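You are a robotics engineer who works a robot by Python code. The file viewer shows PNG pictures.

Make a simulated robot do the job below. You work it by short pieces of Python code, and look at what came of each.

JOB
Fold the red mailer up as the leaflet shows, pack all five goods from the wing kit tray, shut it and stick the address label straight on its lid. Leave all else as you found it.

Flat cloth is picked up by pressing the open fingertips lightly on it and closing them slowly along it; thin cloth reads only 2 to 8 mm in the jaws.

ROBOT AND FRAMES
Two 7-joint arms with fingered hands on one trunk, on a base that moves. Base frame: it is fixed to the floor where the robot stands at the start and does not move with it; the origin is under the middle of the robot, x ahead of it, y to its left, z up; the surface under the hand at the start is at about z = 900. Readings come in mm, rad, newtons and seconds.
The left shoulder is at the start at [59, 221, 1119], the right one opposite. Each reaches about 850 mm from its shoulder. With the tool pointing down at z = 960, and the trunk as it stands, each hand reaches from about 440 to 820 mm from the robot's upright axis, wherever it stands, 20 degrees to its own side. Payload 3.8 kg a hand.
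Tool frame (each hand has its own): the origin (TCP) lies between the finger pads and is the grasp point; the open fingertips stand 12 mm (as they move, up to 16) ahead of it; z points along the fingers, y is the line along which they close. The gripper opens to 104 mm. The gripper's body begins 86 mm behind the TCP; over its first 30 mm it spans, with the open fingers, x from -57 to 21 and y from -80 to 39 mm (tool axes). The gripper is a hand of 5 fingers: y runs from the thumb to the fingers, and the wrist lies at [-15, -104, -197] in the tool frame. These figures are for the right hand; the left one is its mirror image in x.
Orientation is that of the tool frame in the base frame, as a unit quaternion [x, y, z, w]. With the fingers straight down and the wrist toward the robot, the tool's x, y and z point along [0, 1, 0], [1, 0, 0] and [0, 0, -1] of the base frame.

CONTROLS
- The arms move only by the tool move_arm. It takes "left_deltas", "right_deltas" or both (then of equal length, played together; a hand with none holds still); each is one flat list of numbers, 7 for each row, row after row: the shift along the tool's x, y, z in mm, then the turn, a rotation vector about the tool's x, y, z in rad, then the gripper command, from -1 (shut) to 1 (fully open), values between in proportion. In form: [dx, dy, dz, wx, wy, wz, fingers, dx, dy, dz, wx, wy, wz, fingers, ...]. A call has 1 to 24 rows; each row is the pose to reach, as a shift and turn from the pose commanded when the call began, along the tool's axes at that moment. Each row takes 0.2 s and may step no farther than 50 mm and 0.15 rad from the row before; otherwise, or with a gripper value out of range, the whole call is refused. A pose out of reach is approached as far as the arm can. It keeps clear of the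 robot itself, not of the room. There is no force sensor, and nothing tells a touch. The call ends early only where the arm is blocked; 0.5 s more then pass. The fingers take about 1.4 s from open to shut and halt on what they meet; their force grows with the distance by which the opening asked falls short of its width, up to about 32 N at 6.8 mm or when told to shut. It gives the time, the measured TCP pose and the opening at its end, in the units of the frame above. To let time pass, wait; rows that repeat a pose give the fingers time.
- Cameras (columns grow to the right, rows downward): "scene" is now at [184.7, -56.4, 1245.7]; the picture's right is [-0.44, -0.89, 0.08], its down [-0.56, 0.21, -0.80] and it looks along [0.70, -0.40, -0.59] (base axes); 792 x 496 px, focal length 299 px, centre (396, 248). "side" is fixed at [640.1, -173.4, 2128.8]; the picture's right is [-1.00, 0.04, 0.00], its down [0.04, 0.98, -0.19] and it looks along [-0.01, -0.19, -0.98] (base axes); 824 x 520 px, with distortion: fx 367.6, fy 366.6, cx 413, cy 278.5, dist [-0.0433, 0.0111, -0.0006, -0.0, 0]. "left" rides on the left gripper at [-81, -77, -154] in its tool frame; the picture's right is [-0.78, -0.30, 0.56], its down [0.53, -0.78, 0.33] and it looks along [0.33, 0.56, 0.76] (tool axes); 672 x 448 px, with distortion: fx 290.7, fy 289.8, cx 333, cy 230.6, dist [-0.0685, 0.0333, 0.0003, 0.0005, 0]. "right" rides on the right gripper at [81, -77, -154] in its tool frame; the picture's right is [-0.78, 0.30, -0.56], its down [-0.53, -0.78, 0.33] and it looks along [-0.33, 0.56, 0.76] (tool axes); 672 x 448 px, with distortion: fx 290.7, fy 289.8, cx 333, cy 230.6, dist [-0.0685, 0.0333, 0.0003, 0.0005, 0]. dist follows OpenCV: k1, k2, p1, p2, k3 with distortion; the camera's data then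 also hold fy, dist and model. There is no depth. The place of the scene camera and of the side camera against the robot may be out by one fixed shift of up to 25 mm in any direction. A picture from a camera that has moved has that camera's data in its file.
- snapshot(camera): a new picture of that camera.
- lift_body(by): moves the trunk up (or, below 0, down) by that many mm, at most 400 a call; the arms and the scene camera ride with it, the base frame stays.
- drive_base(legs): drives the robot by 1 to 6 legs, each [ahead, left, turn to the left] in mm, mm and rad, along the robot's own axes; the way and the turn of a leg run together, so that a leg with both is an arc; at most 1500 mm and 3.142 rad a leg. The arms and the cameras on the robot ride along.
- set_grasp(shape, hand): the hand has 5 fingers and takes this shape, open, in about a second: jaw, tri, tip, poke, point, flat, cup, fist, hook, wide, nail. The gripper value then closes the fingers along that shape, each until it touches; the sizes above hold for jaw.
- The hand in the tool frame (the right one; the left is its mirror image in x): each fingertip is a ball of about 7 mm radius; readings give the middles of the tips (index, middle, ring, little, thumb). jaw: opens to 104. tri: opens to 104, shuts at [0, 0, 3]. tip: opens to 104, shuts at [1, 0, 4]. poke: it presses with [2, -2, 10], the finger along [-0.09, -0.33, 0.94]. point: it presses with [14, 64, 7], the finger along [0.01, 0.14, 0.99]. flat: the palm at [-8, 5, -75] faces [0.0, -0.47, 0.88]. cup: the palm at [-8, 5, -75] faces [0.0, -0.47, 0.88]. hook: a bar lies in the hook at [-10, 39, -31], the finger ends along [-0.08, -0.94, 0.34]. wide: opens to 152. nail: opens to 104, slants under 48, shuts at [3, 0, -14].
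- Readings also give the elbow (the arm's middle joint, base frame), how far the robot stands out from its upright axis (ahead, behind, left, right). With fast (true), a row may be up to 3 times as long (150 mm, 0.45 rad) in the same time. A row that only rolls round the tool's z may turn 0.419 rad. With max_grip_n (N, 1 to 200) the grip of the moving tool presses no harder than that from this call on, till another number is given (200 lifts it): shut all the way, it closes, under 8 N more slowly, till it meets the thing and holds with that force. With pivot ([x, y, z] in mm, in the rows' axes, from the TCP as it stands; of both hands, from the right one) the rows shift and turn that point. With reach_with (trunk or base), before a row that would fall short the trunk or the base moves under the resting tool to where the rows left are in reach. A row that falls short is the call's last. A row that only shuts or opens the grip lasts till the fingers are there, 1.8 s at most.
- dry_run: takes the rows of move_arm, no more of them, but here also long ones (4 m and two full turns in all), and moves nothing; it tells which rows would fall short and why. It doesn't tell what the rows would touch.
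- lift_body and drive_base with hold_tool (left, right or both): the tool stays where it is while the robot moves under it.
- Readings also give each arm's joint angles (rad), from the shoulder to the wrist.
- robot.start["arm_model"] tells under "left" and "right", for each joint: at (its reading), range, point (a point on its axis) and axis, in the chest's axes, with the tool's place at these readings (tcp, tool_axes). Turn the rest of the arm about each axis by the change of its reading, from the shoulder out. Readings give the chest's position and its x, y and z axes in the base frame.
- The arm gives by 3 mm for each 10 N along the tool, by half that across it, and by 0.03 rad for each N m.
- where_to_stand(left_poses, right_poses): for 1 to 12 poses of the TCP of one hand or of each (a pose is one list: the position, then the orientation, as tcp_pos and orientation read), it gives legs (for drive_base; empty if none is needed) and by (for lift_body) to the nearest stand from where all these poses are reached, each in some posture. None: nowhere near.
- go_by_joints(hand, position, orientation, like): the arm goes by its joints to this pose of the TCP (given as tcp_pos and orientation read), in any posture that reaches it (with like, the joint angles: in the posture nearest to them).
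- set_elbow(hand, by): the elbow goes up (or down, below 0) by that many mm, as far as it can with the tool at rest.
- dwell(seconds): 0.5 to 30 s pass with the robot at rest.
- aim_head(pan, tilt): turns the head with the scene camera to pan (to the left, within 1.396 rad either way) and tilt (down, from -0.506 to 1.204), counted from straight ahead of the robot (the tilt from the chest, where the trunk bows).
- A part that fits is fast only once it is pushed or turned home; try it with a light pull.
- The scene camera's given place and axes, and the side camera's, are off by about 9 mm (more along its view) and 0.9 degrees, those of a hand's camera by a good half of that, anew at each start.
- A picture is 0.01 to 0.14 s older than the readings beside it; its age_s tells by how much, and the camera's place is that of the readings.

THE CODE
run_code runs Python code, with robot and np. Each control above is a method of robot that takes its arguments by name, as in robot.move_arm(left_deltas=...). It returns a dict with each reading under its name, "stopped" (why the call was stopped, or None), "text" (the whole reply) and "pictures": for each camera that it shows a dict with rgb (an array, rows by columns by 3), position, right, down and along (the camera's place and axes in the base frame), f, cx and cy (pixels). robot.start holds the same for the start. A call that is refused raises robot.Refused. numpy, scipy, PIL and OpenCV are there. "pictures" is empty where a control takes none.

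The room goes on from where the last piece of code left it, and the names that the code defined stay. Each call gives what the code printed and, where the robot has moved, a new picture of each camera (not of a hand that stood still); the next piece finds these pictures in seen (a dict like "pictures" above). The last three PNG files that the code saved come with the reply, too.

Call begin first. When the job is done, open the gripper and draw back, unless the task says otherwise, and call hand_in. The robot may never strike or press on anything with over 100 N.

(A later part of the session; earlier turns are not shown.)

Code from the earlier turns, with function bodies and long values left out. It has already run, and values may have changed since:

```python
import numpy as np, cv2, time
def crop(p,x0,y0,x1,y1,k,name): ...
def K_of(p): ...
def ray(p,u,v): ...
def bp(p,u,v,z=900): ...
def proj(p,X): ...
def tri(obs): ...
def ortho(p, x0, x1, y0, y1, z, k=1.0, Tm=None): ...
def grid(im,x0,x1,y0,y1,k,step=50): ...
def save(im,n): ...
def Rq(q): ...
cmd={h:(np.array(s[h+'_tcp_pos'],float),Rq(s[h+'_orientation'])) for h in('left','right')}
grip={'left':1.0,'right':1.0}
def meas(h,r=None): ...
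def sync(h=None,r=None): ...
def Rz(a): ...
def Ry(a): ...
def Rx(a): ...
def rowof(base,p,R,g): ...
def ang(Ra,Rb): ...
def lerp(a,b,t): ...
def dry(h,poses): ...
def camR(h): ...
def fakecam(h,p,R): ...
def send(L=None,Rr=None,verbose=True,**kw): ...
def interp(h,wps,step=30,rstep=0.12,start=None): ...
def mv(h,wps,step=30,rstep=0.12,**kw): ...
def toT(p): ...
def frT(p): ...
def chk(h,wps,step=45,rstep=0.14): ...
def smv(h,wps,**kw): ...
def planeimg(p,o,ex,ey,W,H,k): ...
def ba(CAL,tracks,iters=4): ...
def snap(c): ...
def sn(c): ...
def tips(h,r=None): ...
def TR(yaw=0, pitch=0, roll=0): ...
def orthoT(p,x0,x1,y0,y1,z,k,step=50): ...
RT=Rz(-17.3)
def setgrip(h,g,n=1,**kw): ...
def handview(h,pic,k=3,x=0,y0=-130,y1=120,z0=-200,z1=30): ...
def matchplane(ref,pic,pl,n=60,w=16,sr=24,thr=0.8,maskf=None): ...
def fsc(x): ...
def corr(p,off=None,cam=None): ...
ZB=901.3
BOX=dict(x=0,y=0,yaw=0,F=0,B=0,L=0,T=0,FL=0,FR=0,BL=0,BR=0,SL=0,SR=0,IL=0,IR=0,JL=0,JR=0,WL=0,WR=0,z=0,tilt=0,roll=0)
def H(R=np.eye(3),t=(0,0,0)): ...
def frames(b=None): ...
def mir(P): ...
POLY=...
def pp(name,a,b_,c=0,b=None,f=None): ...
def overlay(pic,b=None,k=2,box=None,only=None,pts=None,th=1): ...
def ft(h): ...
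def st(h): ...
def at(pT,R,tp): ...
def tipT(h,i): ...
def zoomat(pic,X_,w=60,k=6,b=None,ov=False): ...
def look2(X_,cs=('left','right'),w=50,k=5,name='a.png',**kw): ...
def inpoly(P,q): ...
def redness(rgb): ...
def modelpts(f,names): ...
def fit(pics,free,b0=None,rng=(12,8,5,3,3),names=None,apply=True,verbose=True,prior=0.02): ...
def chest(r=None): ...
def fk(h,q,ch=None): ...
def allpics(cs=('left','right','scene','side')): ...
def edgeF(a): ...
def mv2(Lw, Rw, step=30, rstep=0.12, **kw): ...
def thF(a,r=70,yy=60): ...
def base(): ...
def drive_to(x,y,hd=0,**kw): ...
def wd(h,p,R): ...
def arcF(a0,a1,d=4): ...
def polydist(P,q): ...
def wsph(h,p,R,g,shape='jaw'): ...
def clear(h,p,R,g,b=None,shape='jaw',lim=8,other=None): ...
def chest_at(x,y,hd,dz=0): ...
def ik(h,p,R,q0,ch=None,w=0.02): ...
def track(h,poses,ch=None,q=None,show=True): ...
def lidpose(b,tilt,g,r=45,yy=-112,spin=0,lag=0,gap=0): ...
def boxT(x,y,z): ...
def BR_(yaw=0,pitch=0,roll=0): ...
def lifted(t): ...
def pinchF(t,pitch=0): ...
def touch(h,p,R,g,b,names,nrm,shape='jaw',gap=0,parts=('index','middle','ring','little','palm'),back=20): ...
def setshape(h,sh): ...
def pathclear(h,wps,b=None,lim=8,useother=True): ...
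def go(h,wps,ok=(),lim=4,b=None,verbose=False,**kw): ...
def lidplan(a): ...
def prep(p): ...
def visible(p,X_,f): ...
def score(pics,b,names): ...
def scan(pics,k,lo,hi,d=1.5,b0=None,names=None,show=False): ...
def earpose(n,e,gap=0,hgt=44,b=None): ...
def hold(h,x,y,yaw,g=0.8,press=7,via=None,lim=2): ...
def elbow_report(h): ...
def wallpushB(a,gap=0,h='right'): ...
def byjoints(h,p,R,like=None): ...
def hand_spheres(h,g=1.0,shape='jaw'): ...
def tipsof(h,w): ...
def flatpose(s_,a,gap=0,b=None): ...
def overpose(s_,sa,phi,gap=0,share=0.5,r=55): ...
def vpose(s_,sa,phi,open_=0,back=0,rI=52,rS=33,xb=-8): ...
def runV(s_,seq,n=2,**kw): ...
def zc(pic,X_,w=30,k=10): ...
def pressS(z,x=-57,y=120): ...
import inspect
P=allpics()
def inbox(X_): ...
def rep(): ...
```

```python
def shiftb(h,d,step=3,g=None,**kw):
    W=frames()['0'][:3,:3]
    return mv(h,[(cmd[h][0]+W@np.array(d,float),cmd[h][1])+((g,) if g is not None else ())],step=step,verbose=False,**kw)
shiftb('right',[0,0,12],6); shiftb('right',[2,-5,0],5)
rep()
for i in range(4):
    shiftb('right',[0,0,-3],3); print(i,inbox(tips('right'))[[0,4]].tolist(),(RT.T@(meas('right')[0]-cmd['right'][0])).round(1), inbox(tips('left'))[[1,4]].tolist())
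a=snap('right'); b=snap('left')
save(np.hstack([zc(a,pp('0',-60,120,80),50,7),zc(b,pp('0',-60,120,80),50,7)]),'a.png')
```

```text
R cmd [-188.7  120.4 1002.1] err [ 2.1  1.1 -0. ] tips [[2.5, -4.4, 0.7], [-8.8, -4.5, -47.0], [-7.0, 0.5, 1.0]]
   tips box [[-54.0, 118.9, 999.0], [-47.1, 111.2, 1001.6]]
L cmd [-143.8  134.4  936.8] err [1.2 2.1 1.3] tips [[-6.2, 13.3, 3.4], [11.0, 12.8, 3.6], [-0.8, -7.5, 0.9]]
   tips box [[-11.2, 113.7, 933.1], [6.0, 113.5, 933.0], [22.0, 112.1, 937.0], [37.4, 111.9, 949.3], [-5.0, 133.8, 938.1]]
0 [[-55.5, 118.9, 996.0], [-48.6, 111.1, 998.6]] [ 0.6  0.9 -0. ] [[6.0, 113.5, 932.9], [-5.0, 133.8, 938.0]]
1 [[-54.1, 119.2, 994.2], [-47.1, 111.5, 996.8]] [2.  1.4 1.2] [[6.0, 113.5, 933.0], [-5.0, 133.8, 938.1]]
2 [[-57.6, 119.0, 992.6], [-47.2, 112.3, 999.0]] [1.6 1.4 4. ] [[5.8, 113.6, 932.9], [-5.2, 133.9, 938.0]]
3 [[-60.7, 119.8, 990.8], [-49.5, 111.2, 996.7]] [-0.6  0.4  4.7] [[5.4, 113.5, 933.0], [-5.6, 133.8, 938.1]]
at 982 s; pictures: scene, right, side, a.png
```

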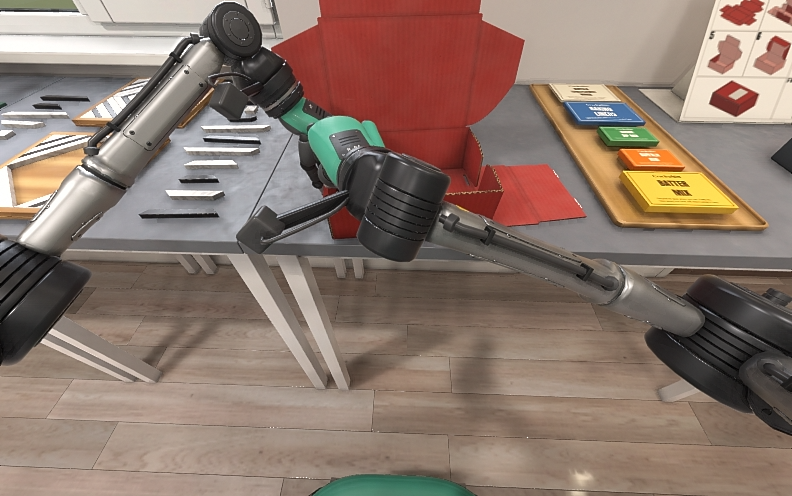

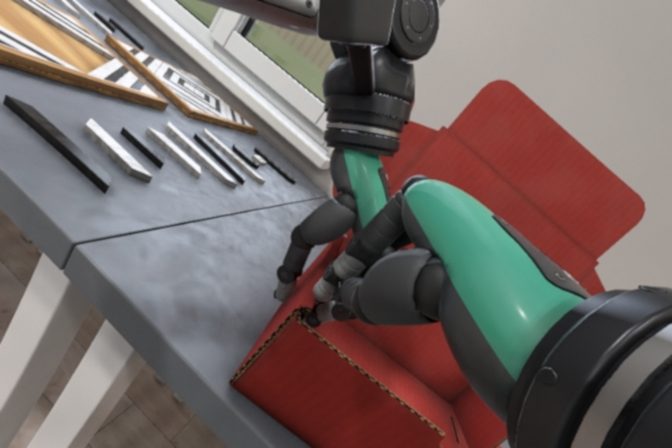

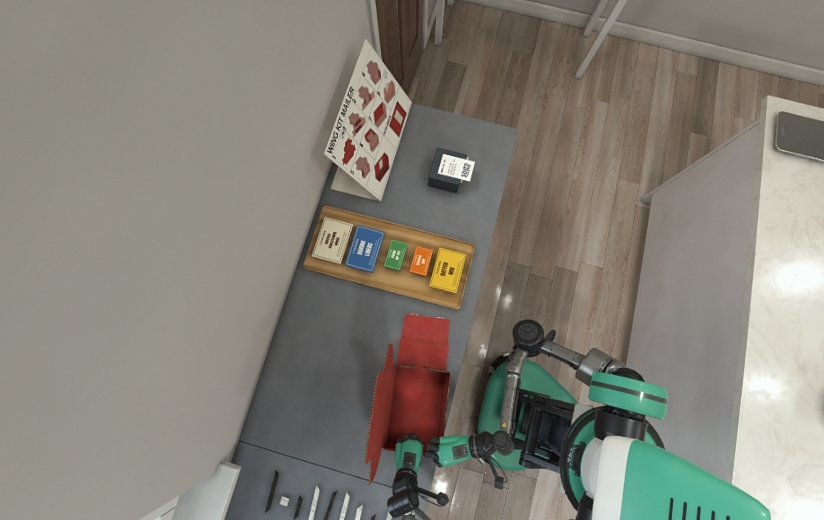

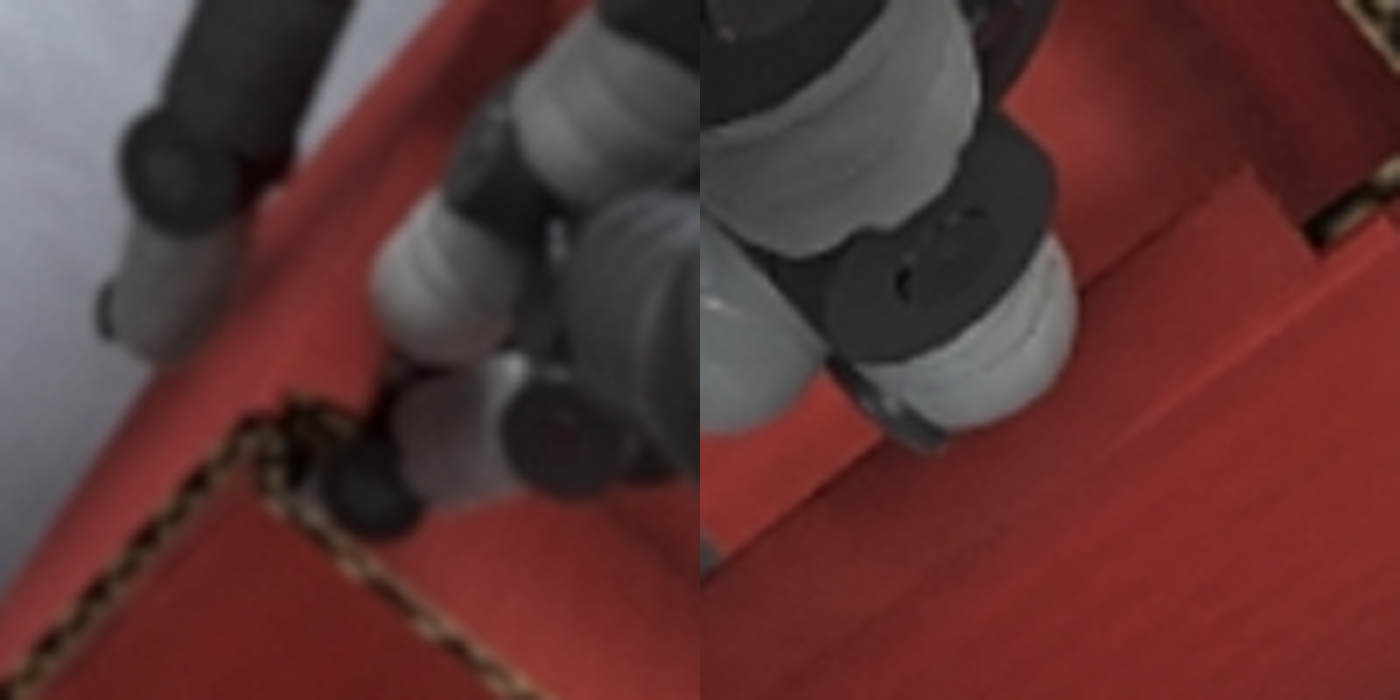

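```python
shiftb('right',[0,0,-1.5],3)
robot.dwell(seconds=15); 
for g in (-0.9,-0.8,-0.7,-0.55,-0.3):
    setgrip('left',g,3,verbose=False,max_grip_n=200)
    print(g,inbox(tips('right'))[[0]].tolist(),(RT.T@(meas('right')[0]-cmd['right'][0])).round(1), inbox(tips('left'))[[0,1,4]].tolist())
a=snap('right'); b=snap('left')
save(np.hstack([zc(a,pp('0',-60,120,80),50,7),zc(b,pp('0',-60,120,80),50,7)]),'a.png')
```

```text
-0.9 [[-60.9, 119.7, 990.5]] [-0.7  0.4  5.9] [[-11.5, 114.4, 933.4], [6.2, 114.6, 933.7], [-5.5, 133.5, 938.4]]
-0.8 [[-61.0, 119.7, 990.4]] [-0.8  0.3  5.8] [[-12.4, 111.9, 933.6], [4.2, 112.5, 933.7], [-5.0, 134.9, 937.8]]
-0.7 [[-61.0, 119.9, 990.4]] [-0.9  0.5  5.8] [[-12.7, 110.1, 932.9], [5.5, 108.6, 934.5], [-5.1, 138.0, 938.9]]
-0.55 [[-61.0, 120.1, 990.4]] [-1.   0.7  5.8] [[-12.0, 105.9, 932.5], [4.4, 106.5, 932.5], [-5.3, 141.1, 938.5]]
-0.3 [[-60.3, 120.1, 991.0]] [-0.3  0.8  6.4] [[-12.3, 100.6, 932.4], [4.7, 100.5, 931.5], [-4.8, 151.6, 939.1]]
at 1006 s; pictures: scene, left, side, a.png
```

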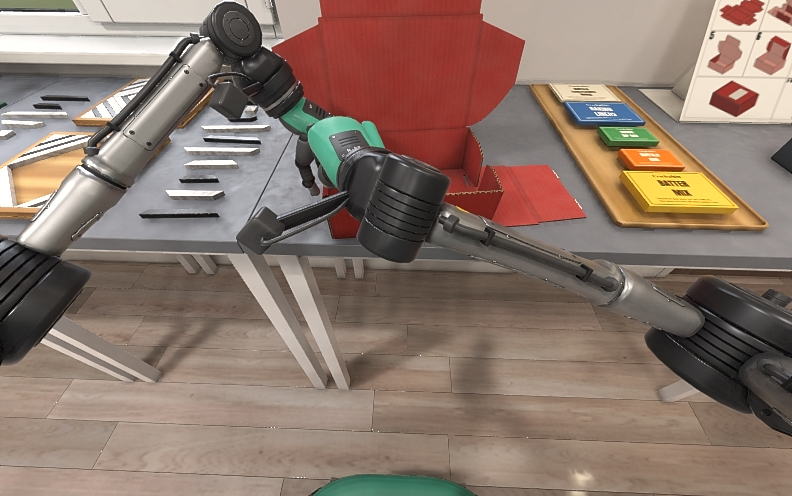

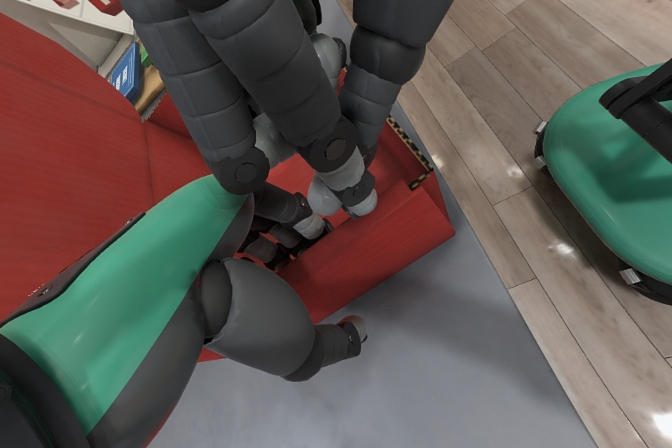

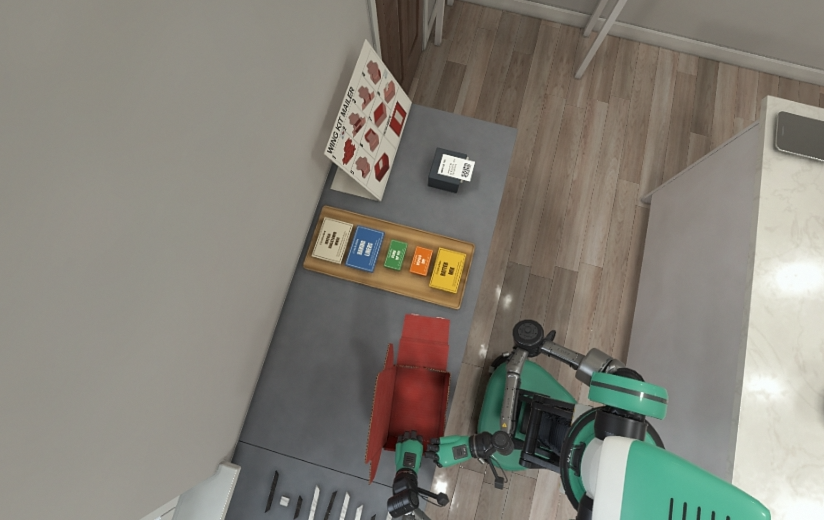

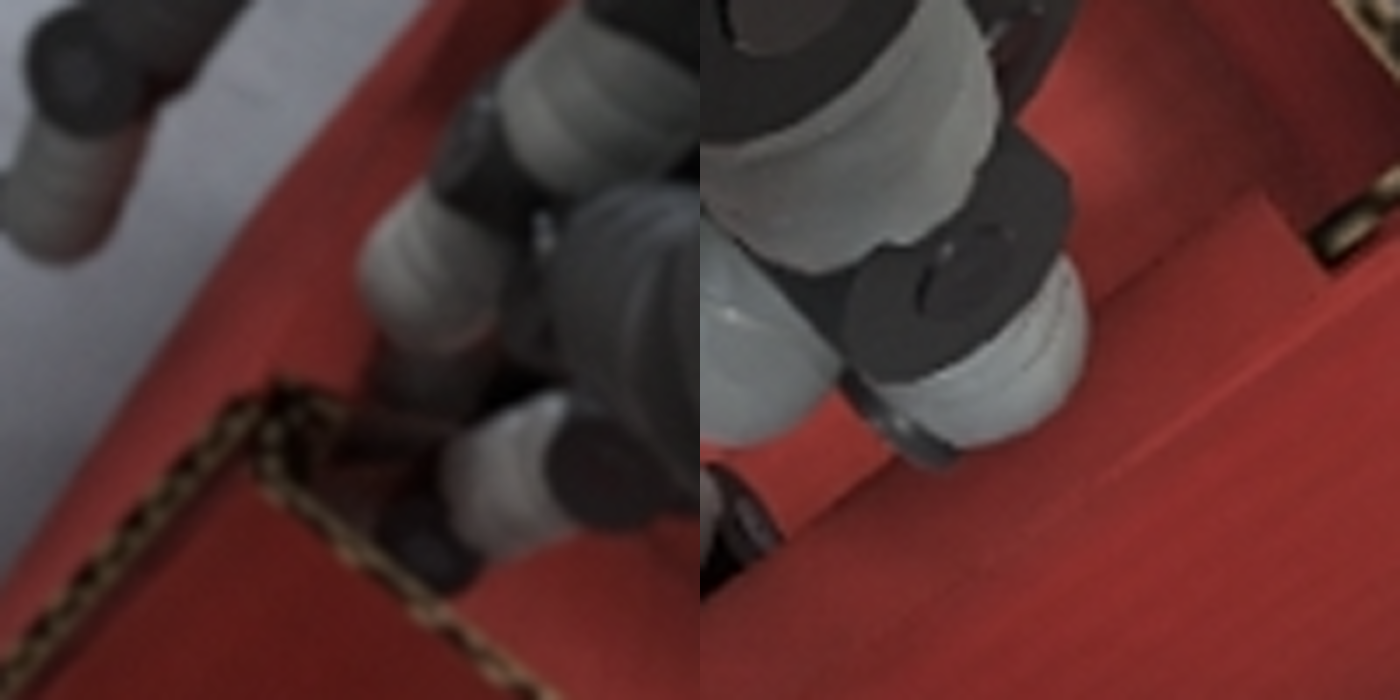

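```python
shiftb('right',[0,0,12],2)
shiftb('right',[-15,-30,30],15)
setshape('right','jaw')
Hh=(boxT(0,-45,960),BR_(84,-1),0.3)
oth=(cmd['left'][0],cmd['left'][1],grip['left'],'jaw')
wps=[(boxT(-50,20,1040),BR_(40,20),0.3),(boxT(-10,-40,1020),BR_(80,5),0.3),Hh]
print(pathclear('right',wps,None,8)); print(chk('right',wps))
```

```text
{'hand': ('index2', 'palm', 9.8)}
(True, 'every row is in reach\nright fingertips at the last pose, as now bent (base frame): [[639.0, 16.0, 956.0], [655.0, 12.0, 955.0], [670.0, 3.0, 957.0], [684.0, -3.0, 975.0], [614.0, -96.0, 959.0]]')
at 1012 s; pictures: scene, right, side
```

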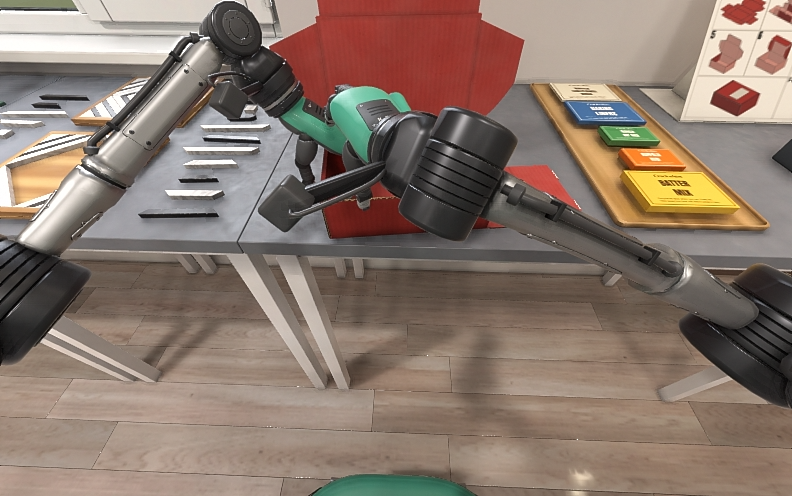

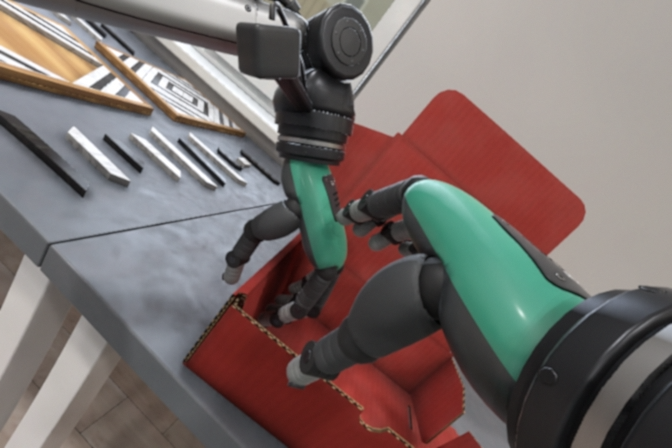

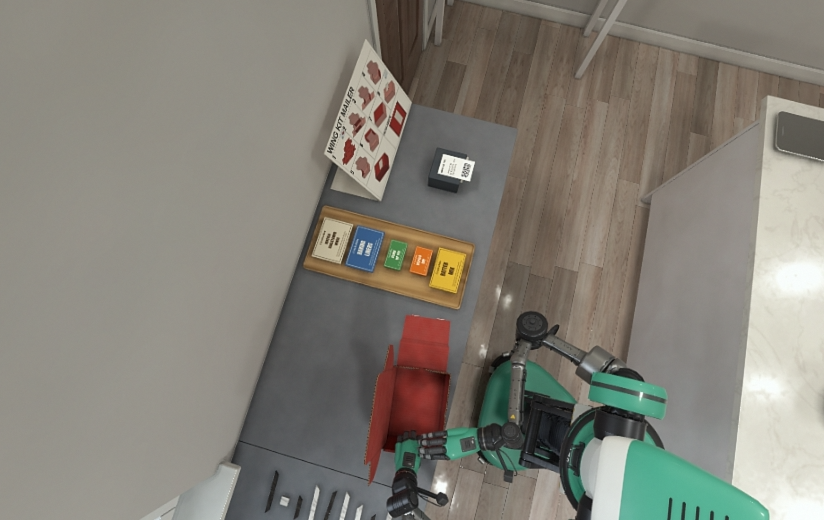

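```python
smv('right',wps,verbose=False)
a=snap('right')
save(np.hstack([zc(a,pp('0',-43,119.5,1.5),35,10),zc(a,pp('0',-20,119.5,40),70,5)]),'a.png')
```

```text
at 1016 s; pictures: scene, right, side, a.png
```

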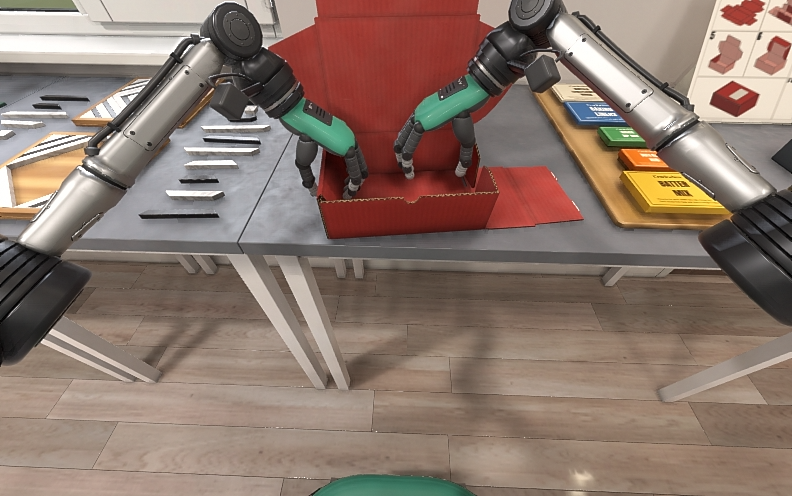

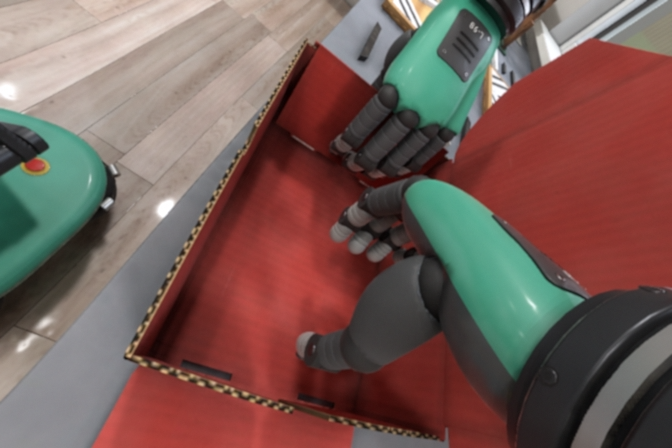

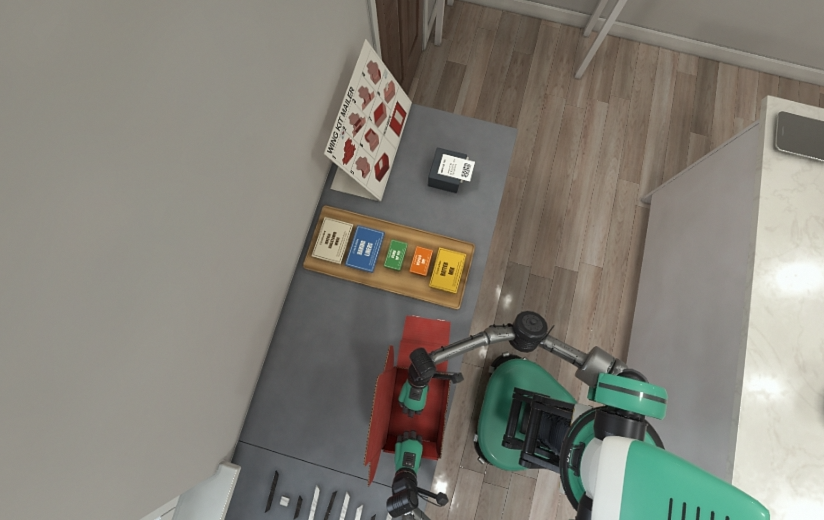

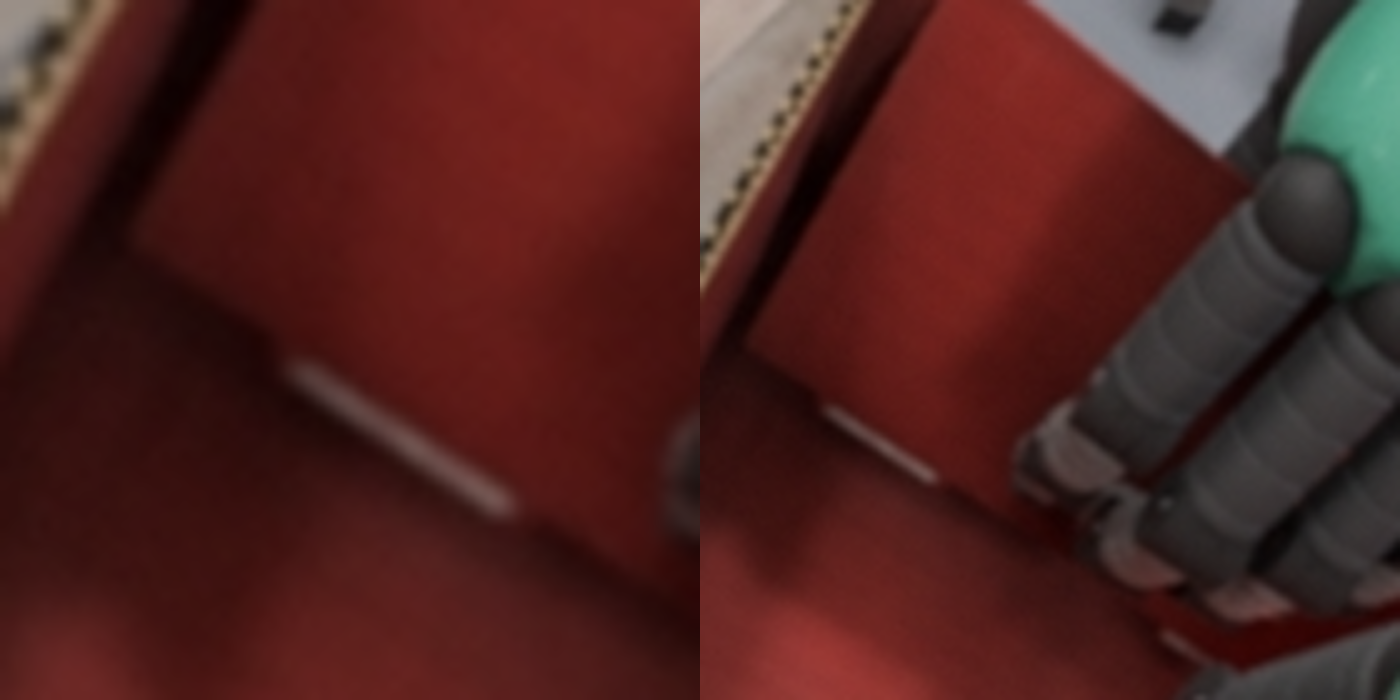

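```python
CAMT=np.array([81,-77,-154.])
tab=pp('0',-43,119.5,1.5)
for (x,y,z,yaw,pit) in [(15,55,925,84,20),(15,60,925,84,28),(20,60,925,75,28),(25,55,925,70,25),(10,60,925,90,30),(15,65,922,84,33)]:
    w=(boxT(x,y,z),BR_(yaw,pit),-0.8)
    c=w[0]+w[1]@CAMT
    print((x,y,z,yaw,pit),inbox(c),np.linalg.norm(c-tab).round(),clear('right',*w,lim=15,other=(cmd['left'][0],cmd['left'][1],-0.3,'jaw')),wd('right',w[0],w[1]))
```

```text
(15, 55, 925, 84, 20) [ -78.6  -60.9 1043.4] 231.0 {'0': ('thumb3', 6.9), 'table': ('thumb3', 9.7), 'hand': ('index0', 'middle0', -11.8)} 563.7998596950473
(15, 60, 925, 84, 28) [ -80.2  -71.1 1024.8] 229.0 {'0': ('thumb3', 5.4), 'table': ('thumb3', 8.2), 'hand': ('index0', 'middle0', -12.3)} 564.0487609189811
(20, 60, 925, 75, 28) [ -94.5  -54.5 1024.8] 219.0 {'0': ('thumb3', 5.4), 'B': ('little1', 14.0), 'table': ('thumb3', 8.2), 'hand': ('index1', 'ring1', -13.0)} 540.5084237153872
(25, 55, 925, 70, 25) [ -97.2  -44.  1032. ] 215.0 {'0': ('thumb3', 5.9), 'B': ('little1', 9.5), 'L': ('little0', 14.9), 'table': ('thumb3', 8.7), 'hand': ('index0', 'ring0', -14.5)} 531.0766200193726
(10, 60, 925, 90, 30) [ -71.   -83.7 1019.9] 236.0 {'0': ('thumb3', 5.0), 'L': ('wrist', 12.9), 'WR': ('wrist', 10.5), 'table': ('thumb3', 7.8), 'hand': ('index1', 'middle1', -14.9)} 579.1071894684701
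(15, 65, 922, 84, 33) [ -81.1  -74.2 1009.2] 224.0 {'0': ('thumb3', 1.5), 'F': ('cam', 4.9), 'BR': ('wrist', 12.8), 'table': ('thumb3', 4.3), 'hand': ('index0', 'middle0', -12.7)} 565.9405994025618
at 1016 s; pictures: none, as the robot has not moved
```

```python
oth=(cmd['left'][0],cmd['left'][1],-0.3,'jaw')
for (x,y,z,yaw,pit) in [(15,30,925,84,20),(15,25,925,80,25),(20,30,925,70,20),(15,35,925,80,10),(22,35,925,65,15)]:
    w=(boxT(x,y,z),BR_(yaw,pit),-0.8)
    c=w[0]+w[1]@CAMT
    print((x,y,z,yaw,pit),inbox(c),np.linalg.norm(c-tab).round(),clear('right',*w,lim=15,other=oth),wd('right',w[0],w[1]))
w=(boxT(15,25,925),BR_(78,20),-0.8)
go('right',[(boxT(5,0,950),BR_(82,10),-0.8),w],lim=3)
def tabpic(n=2,X_=None,w=26,k=9,c='right'):
    ps=[snap(c) for _ in range(n)]; p=dict(ps[0]); p['rgb']=np.mean([q['rgb'] for q in ps],0)
    p['rgb']=np.clip(255*(p['rgb']/255*1.6)**0.75,0,255).astype(np.uint8)
    return zc(p,tab if X_ is None else X_,w,k)
ims=[tabpic()]
for g in (-0.6,-0.72,-0.8,-0.88,-1):
    setgrip('left',g,2,verbose=False); ims.append(tabpic()); print(g,inbox(tips('left'))[[0,1,4]].tolist())
save(np.vstack([np.hstack(ims[:3]),np.hstack(ims[3:])]),'a.png')
```

```text
(15, 30, 925, 84, 20) [ -78.6  -85.9 1043.4] 251.0 {'0': ('thumb3', 6.9), 'table': ('thumb3', 9.7), 'hand': ('middle0', 'ring0', 2.5)} 562.7886577456759
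(15, 25, 925, 80, 25) [ -88.2  -93.8 1032. ] 253.0 {'0': ('thumb3', 5.9), 'table': ('thumb3', 8.7), 'hand': ('index0', 'middle0', 10.1)} 550.7767842139081
(20, 30, 925, 70, 20) [ -98.9  -59.8 1043.4] 235.0 {'0': ('thumb3', 6.9), 'B': ('little1', 13.9), 'table': ('thumb3', 9.7), 'hand': ('index0', 'ring0', 4.0)} 527.974933355535
(15, 35, 925, 80, 10) [ -82.6  -51.9 1063.3] 238.0 {'0': ('thumb3', 9.0), 'table': ('thumb3', 11.8), 'hand': ('index0', 'middle0', -4.8)} 555.8061549259289
(22, 35, 925, 65, 15) [ -99.7  -34.3 1053.8] 223.0 {'0': ('thumb3', 7.9), 'B': ('little1', 12.1), 'table': ('thumb3', 10.7), 'hand': ('index0', 'ring0', -3.0)} 521.7617197329537
-0.6 [[-12.4, 111.8, 931.9], [4.2, 111.9, 932.0], [-5.3, 139.6, 937.3]]
-0.72 [[-13.1, 110.3, 931.8], [3.8, 110.4, 932.2], [-5.6, 141.0, 936.7]]
-0.8 [[-12.8, 114.6, 934.0], [3.9, 113.2, 933.2], [-6.3, 135.1, 936.2]]
-0.88 [[-14.2, 115.7, 932.3], [4.1, 115.1, 932.9], [-6.1, 134.0, 937.0]]
-1 [[-14.4, 117.1, 932.3], [4.0, 116.1, 933.2], [-6.8, 134.4, 936.9]]
at 1023 s; pictures: scene, right, left, side, a.png
```

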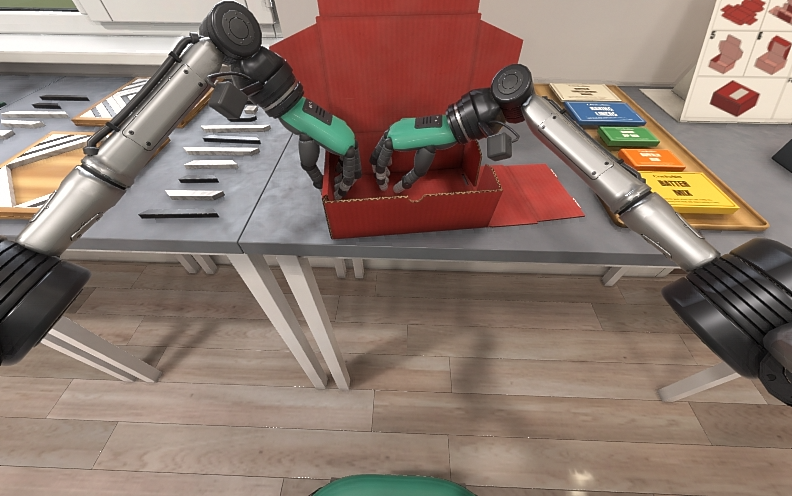

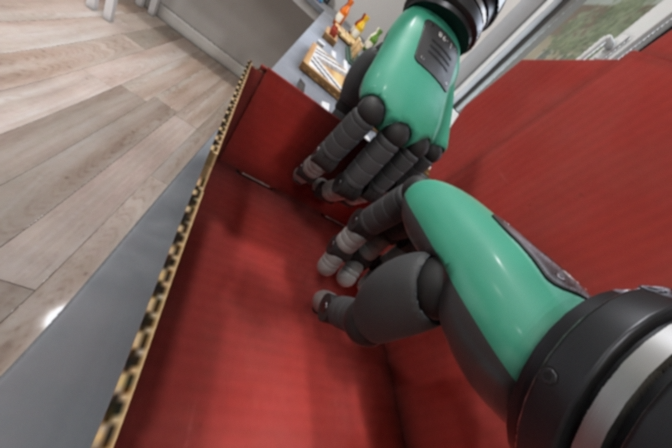

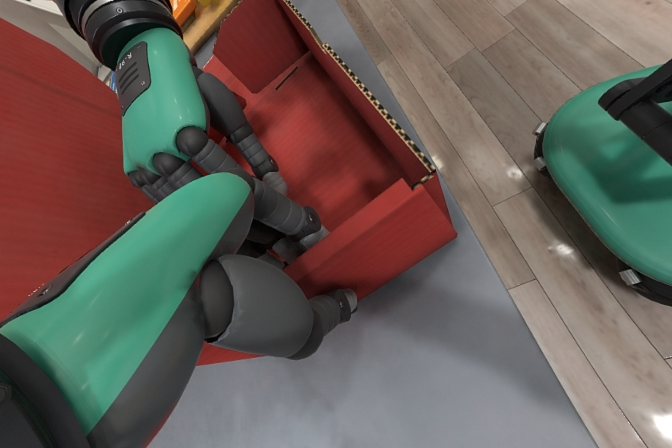

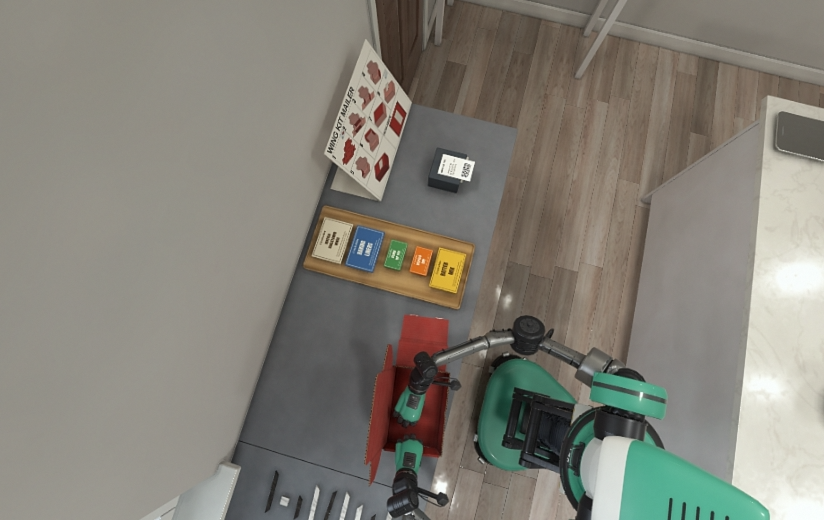

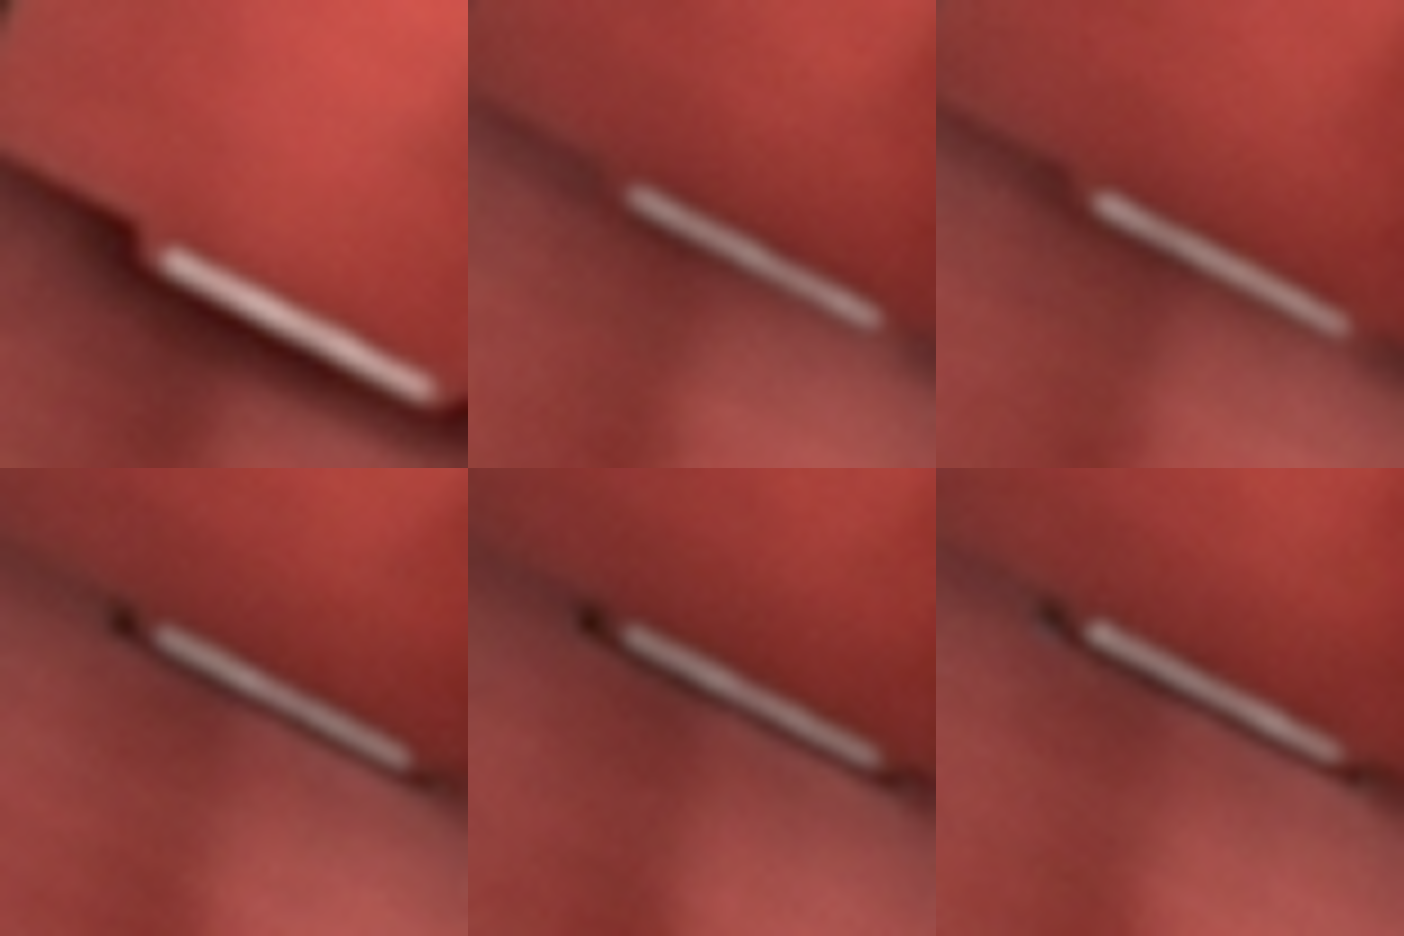

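```python
ims=[tabpic()]
for i in range(5):
    shiftb('left',[0,0,-2],2); ims.append(tabpic()); print(i,inbox(tips('left'))[[0,1,4]].tolist(),(RT.T@(meas('left')[0]-cmd['left'][0])).round(1))
save(np.vstack([np.hstack(ims[:3]),np.hstack(ims[3:])]),'a.png')
```

```text
0 [[-13.1, 117.8, 931.4], [5.4, 116.8, 932.3], [-5.5, 135.1, 936.0]] [0.6 1.4 2. ]
1 [[-13.4, 117.5, 932.8], [5.4, 116.7, 932.1], [-5.5, 135.0, 935.8]] [0.6 1.3 3.8]
2 [[-14.3, 117.3, 931.3], [4.5, 116.6, 930.7], [-6.4, 134.8, 934.3]] [-0.3  1.   4.3]
3 [[-14.4, 117.3, 931.2], [4.4, 116.5, 932.8], [-6.5, 134.8, 934.2]] [-0.4  1.   6.2]
4 [[-14.5, 117.3, 931.0], [4.3, 116.5, 932.6], [-6.6, 134.8, 933.9]] [-0.5  0.9  8. ]
at 1025 s; pictures: scene, side, a.png
```

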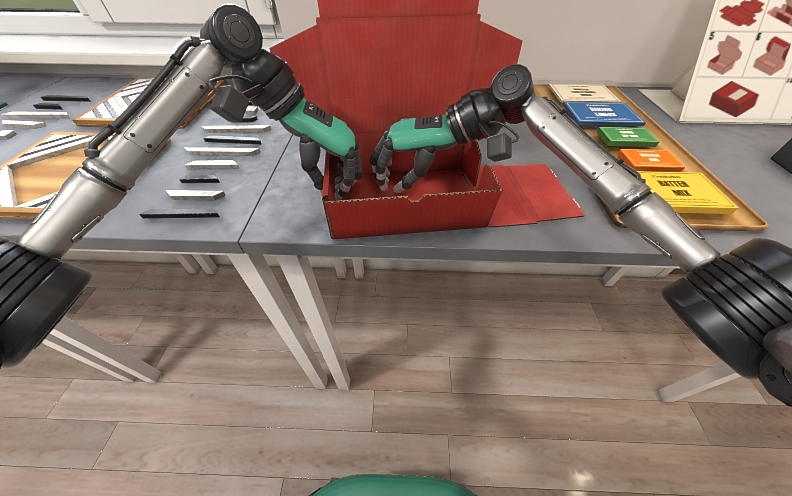

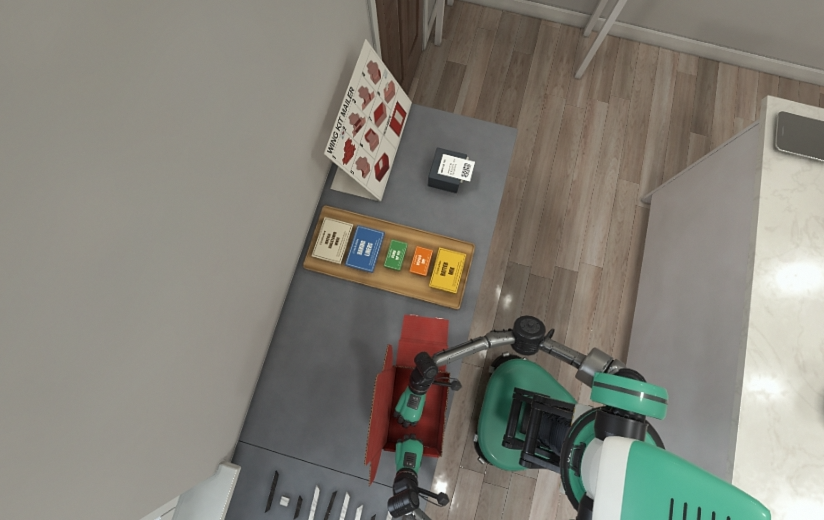

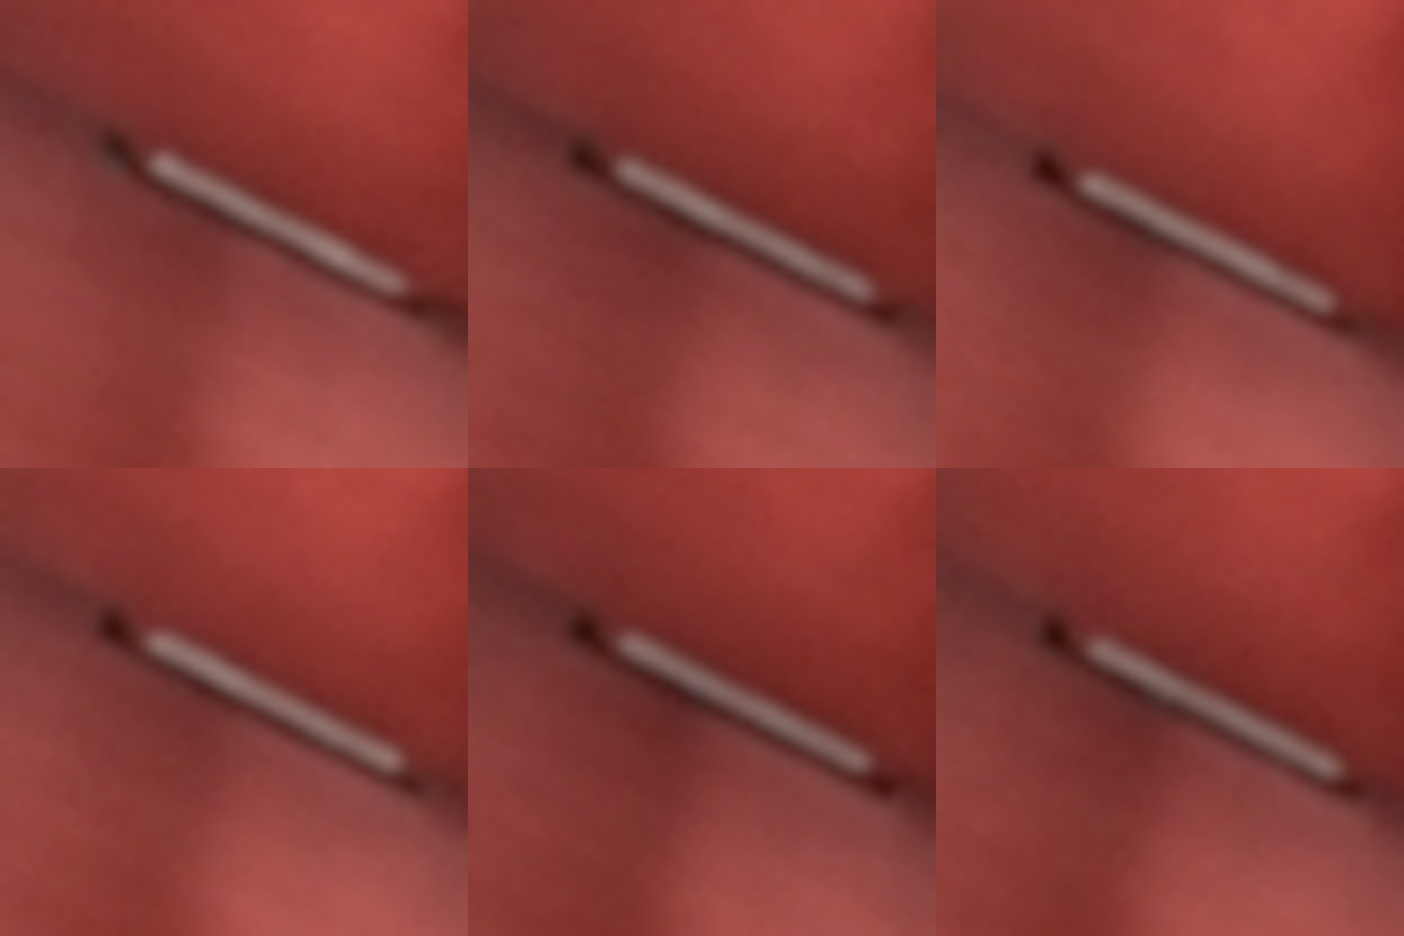

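```python
for n in ['FL','BL','SL','JL','IL','F','B']: print(n,np.array(POLY[n]).round(1).tolist())
P=allpics()
BOX.update(JL=80,IL=100)
fit(P,['x','y','yaw','F','B','L','FR','BR'],names=['0','F','B','L','T','WL','WR','FR','BR','SR','JR','IR'])
b=fit(P,['SL'],names=['SL','JL','IL'],apply=False)
for n in ['FL','BL','FR','BR']: print(n,[inbox(pp(n,*q)).tolist() for q in POLY[n]])
save(overlay(P[0],k=3,box=(200,0,500,300)),'a.png'); save(overlay(P[1],k=3,box=(150,20,450,300)),'b.png')
```

```text
FL [[0, 3], [74, 3], [77, 7], [77, 63], [52, 75], [0, 79]]
BL [[0, -3], [74, -3], [77, -7], [77, -63], [52, -75], [0, -79]]
SL [[0, -83], [82, -83], [82, 83], [0, 83]]
JL [[0.0, -79.0], [7.5, -79.0], [7.5, 79.0], [0.0, 79.0]]
IL [[0.0, -79.0], [78.0, -76.5], [78.0, -57.0], [81.0, -56.0], [81.0, -31.0], [78.0, -30.0], [78.0, 30.0], [81.0, 31.0], [81.0, 56.0], [78.0, 57.0], [78.0, 76.5], [0.0, 79.0]]
F [[0, -123], [81, -123], [81, -11], [72, -6], [70, 0], [72, 6], [81, 11], [81, 123], [0, 123]]
B [[0, -123], [81, -123], [81, 123], [0, 123]]
{'x': -118.0, 'y': 15.3, 'yaw': 8.5, 'F': 86.0, 'B': 86.0, 'L': -2.4, 'FR': 83.5, 'BR': 87.5} n 1345 med 0.52
{'SL': 89.7} n 321 med 0.5
FL [[-81.7, 123.0, 904.3], [-7.9, 120.9, 909.5], [-5.2, 120.9, 913.7], [-9.1, 120.9, 969.5], [-34.9, 121.6, 979.8], [-87.0, 123.0, 980.1]]
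BL [[81.7, 123.0, 904.3], [7.9, 120.7, 909.5], [5.2, 120.6, 913.7], [9.1, 120.6, 969.5], [34.9, 121.4, 979.8], [87.0, 123.0, 980.1]]
FR [[-81.7, -123.0, 904.3], [-8.4, -131.3, 909.4], [-5.7, -131.6, 913.6], [-9.6, -131.6, 969.5], [-35.2, -128.8, 979.7], [-87.0, -123.0, 980.1]]
BR [[81.7, -123.0, 904.3], [8.0, -126.2, 909.5], [5.3, -126.3, 913.7], [9.2, -126.3, 969.5], [34.9, -125.2, 979.8], [87.0, -123.0, 980.1]]
at 1025 s; pictures: a.png, b.png
```

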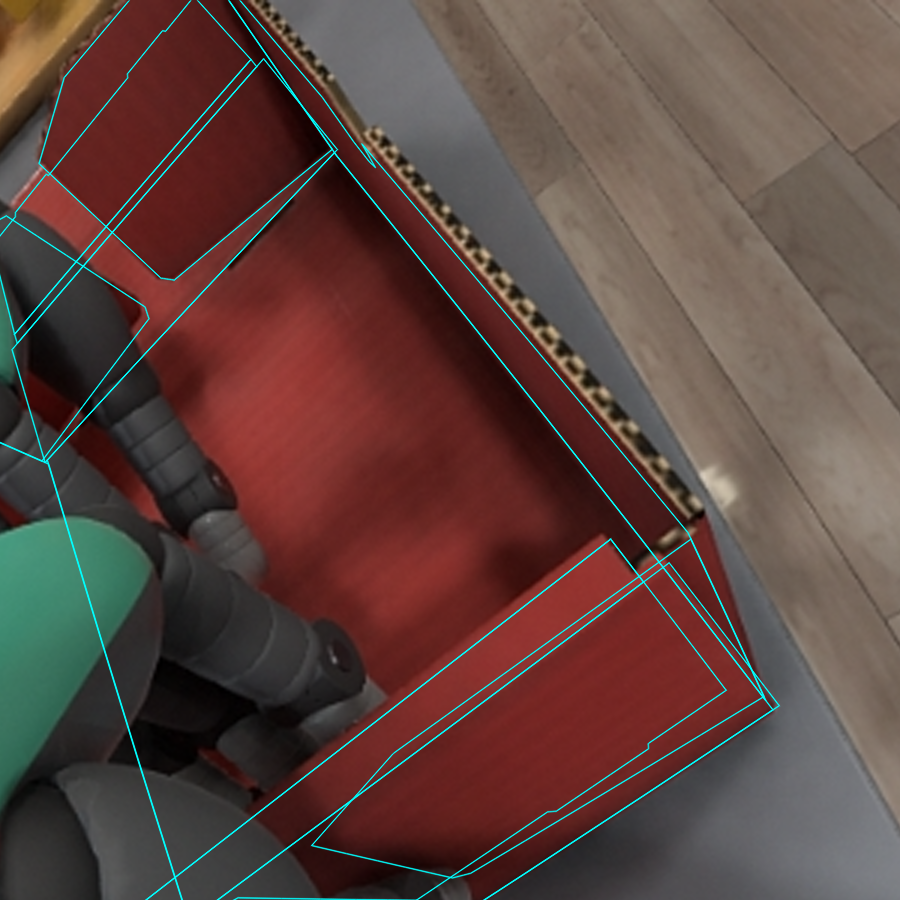

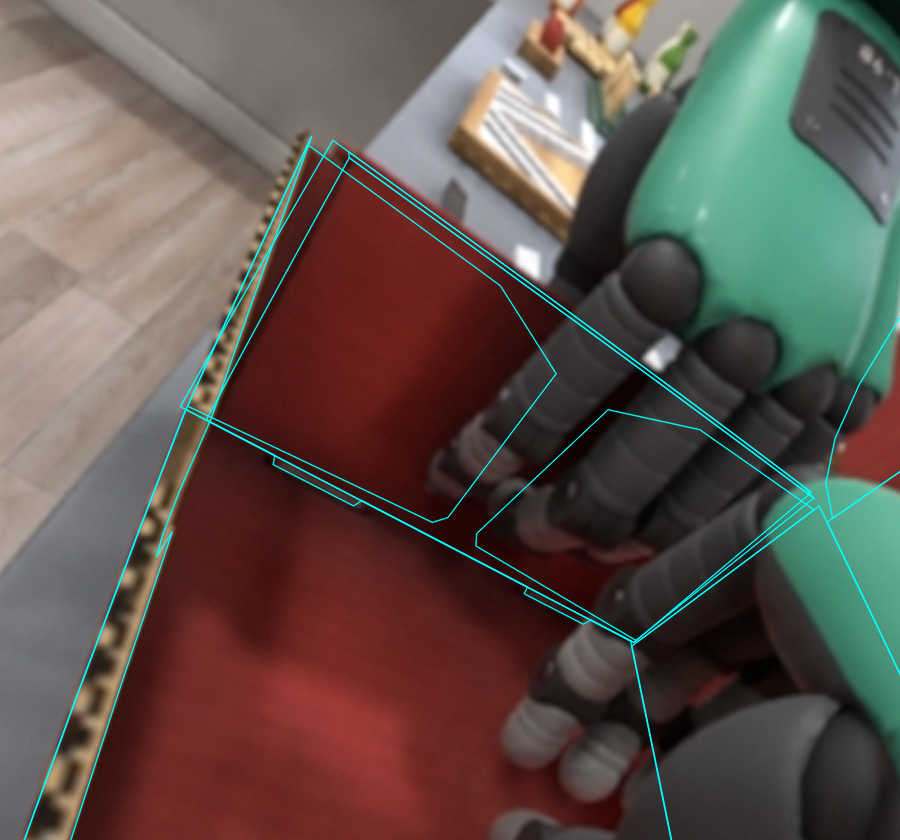

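```python
def bright(p,gain=1.6,gam=0.75):
    p=dict(p); p['rgb']=np.clip(255*(p['rgb']/255*gain)**gam,0,255).astype(np.uint8); return p
i1=bright(a)['rgb'][340:420,165:345]; i2=bright(P[0])['rgb'][40:120,240:340]
save(cv2.resize(i1,None,fx=8,fy=8,interpolation=cv2.INTER_CUBIC),'a.png')
save(cv2.resize(i2,None,fx=8,fy=8,interpolation=cv2.INTER_CUBIC),'b.png')
save(zc(bright(P[2],1.0,1),pp('IR',80,0,0),35,12),'c.png')
```

```text
at 1025 s; pictures: a.png, b.png, c.png
```

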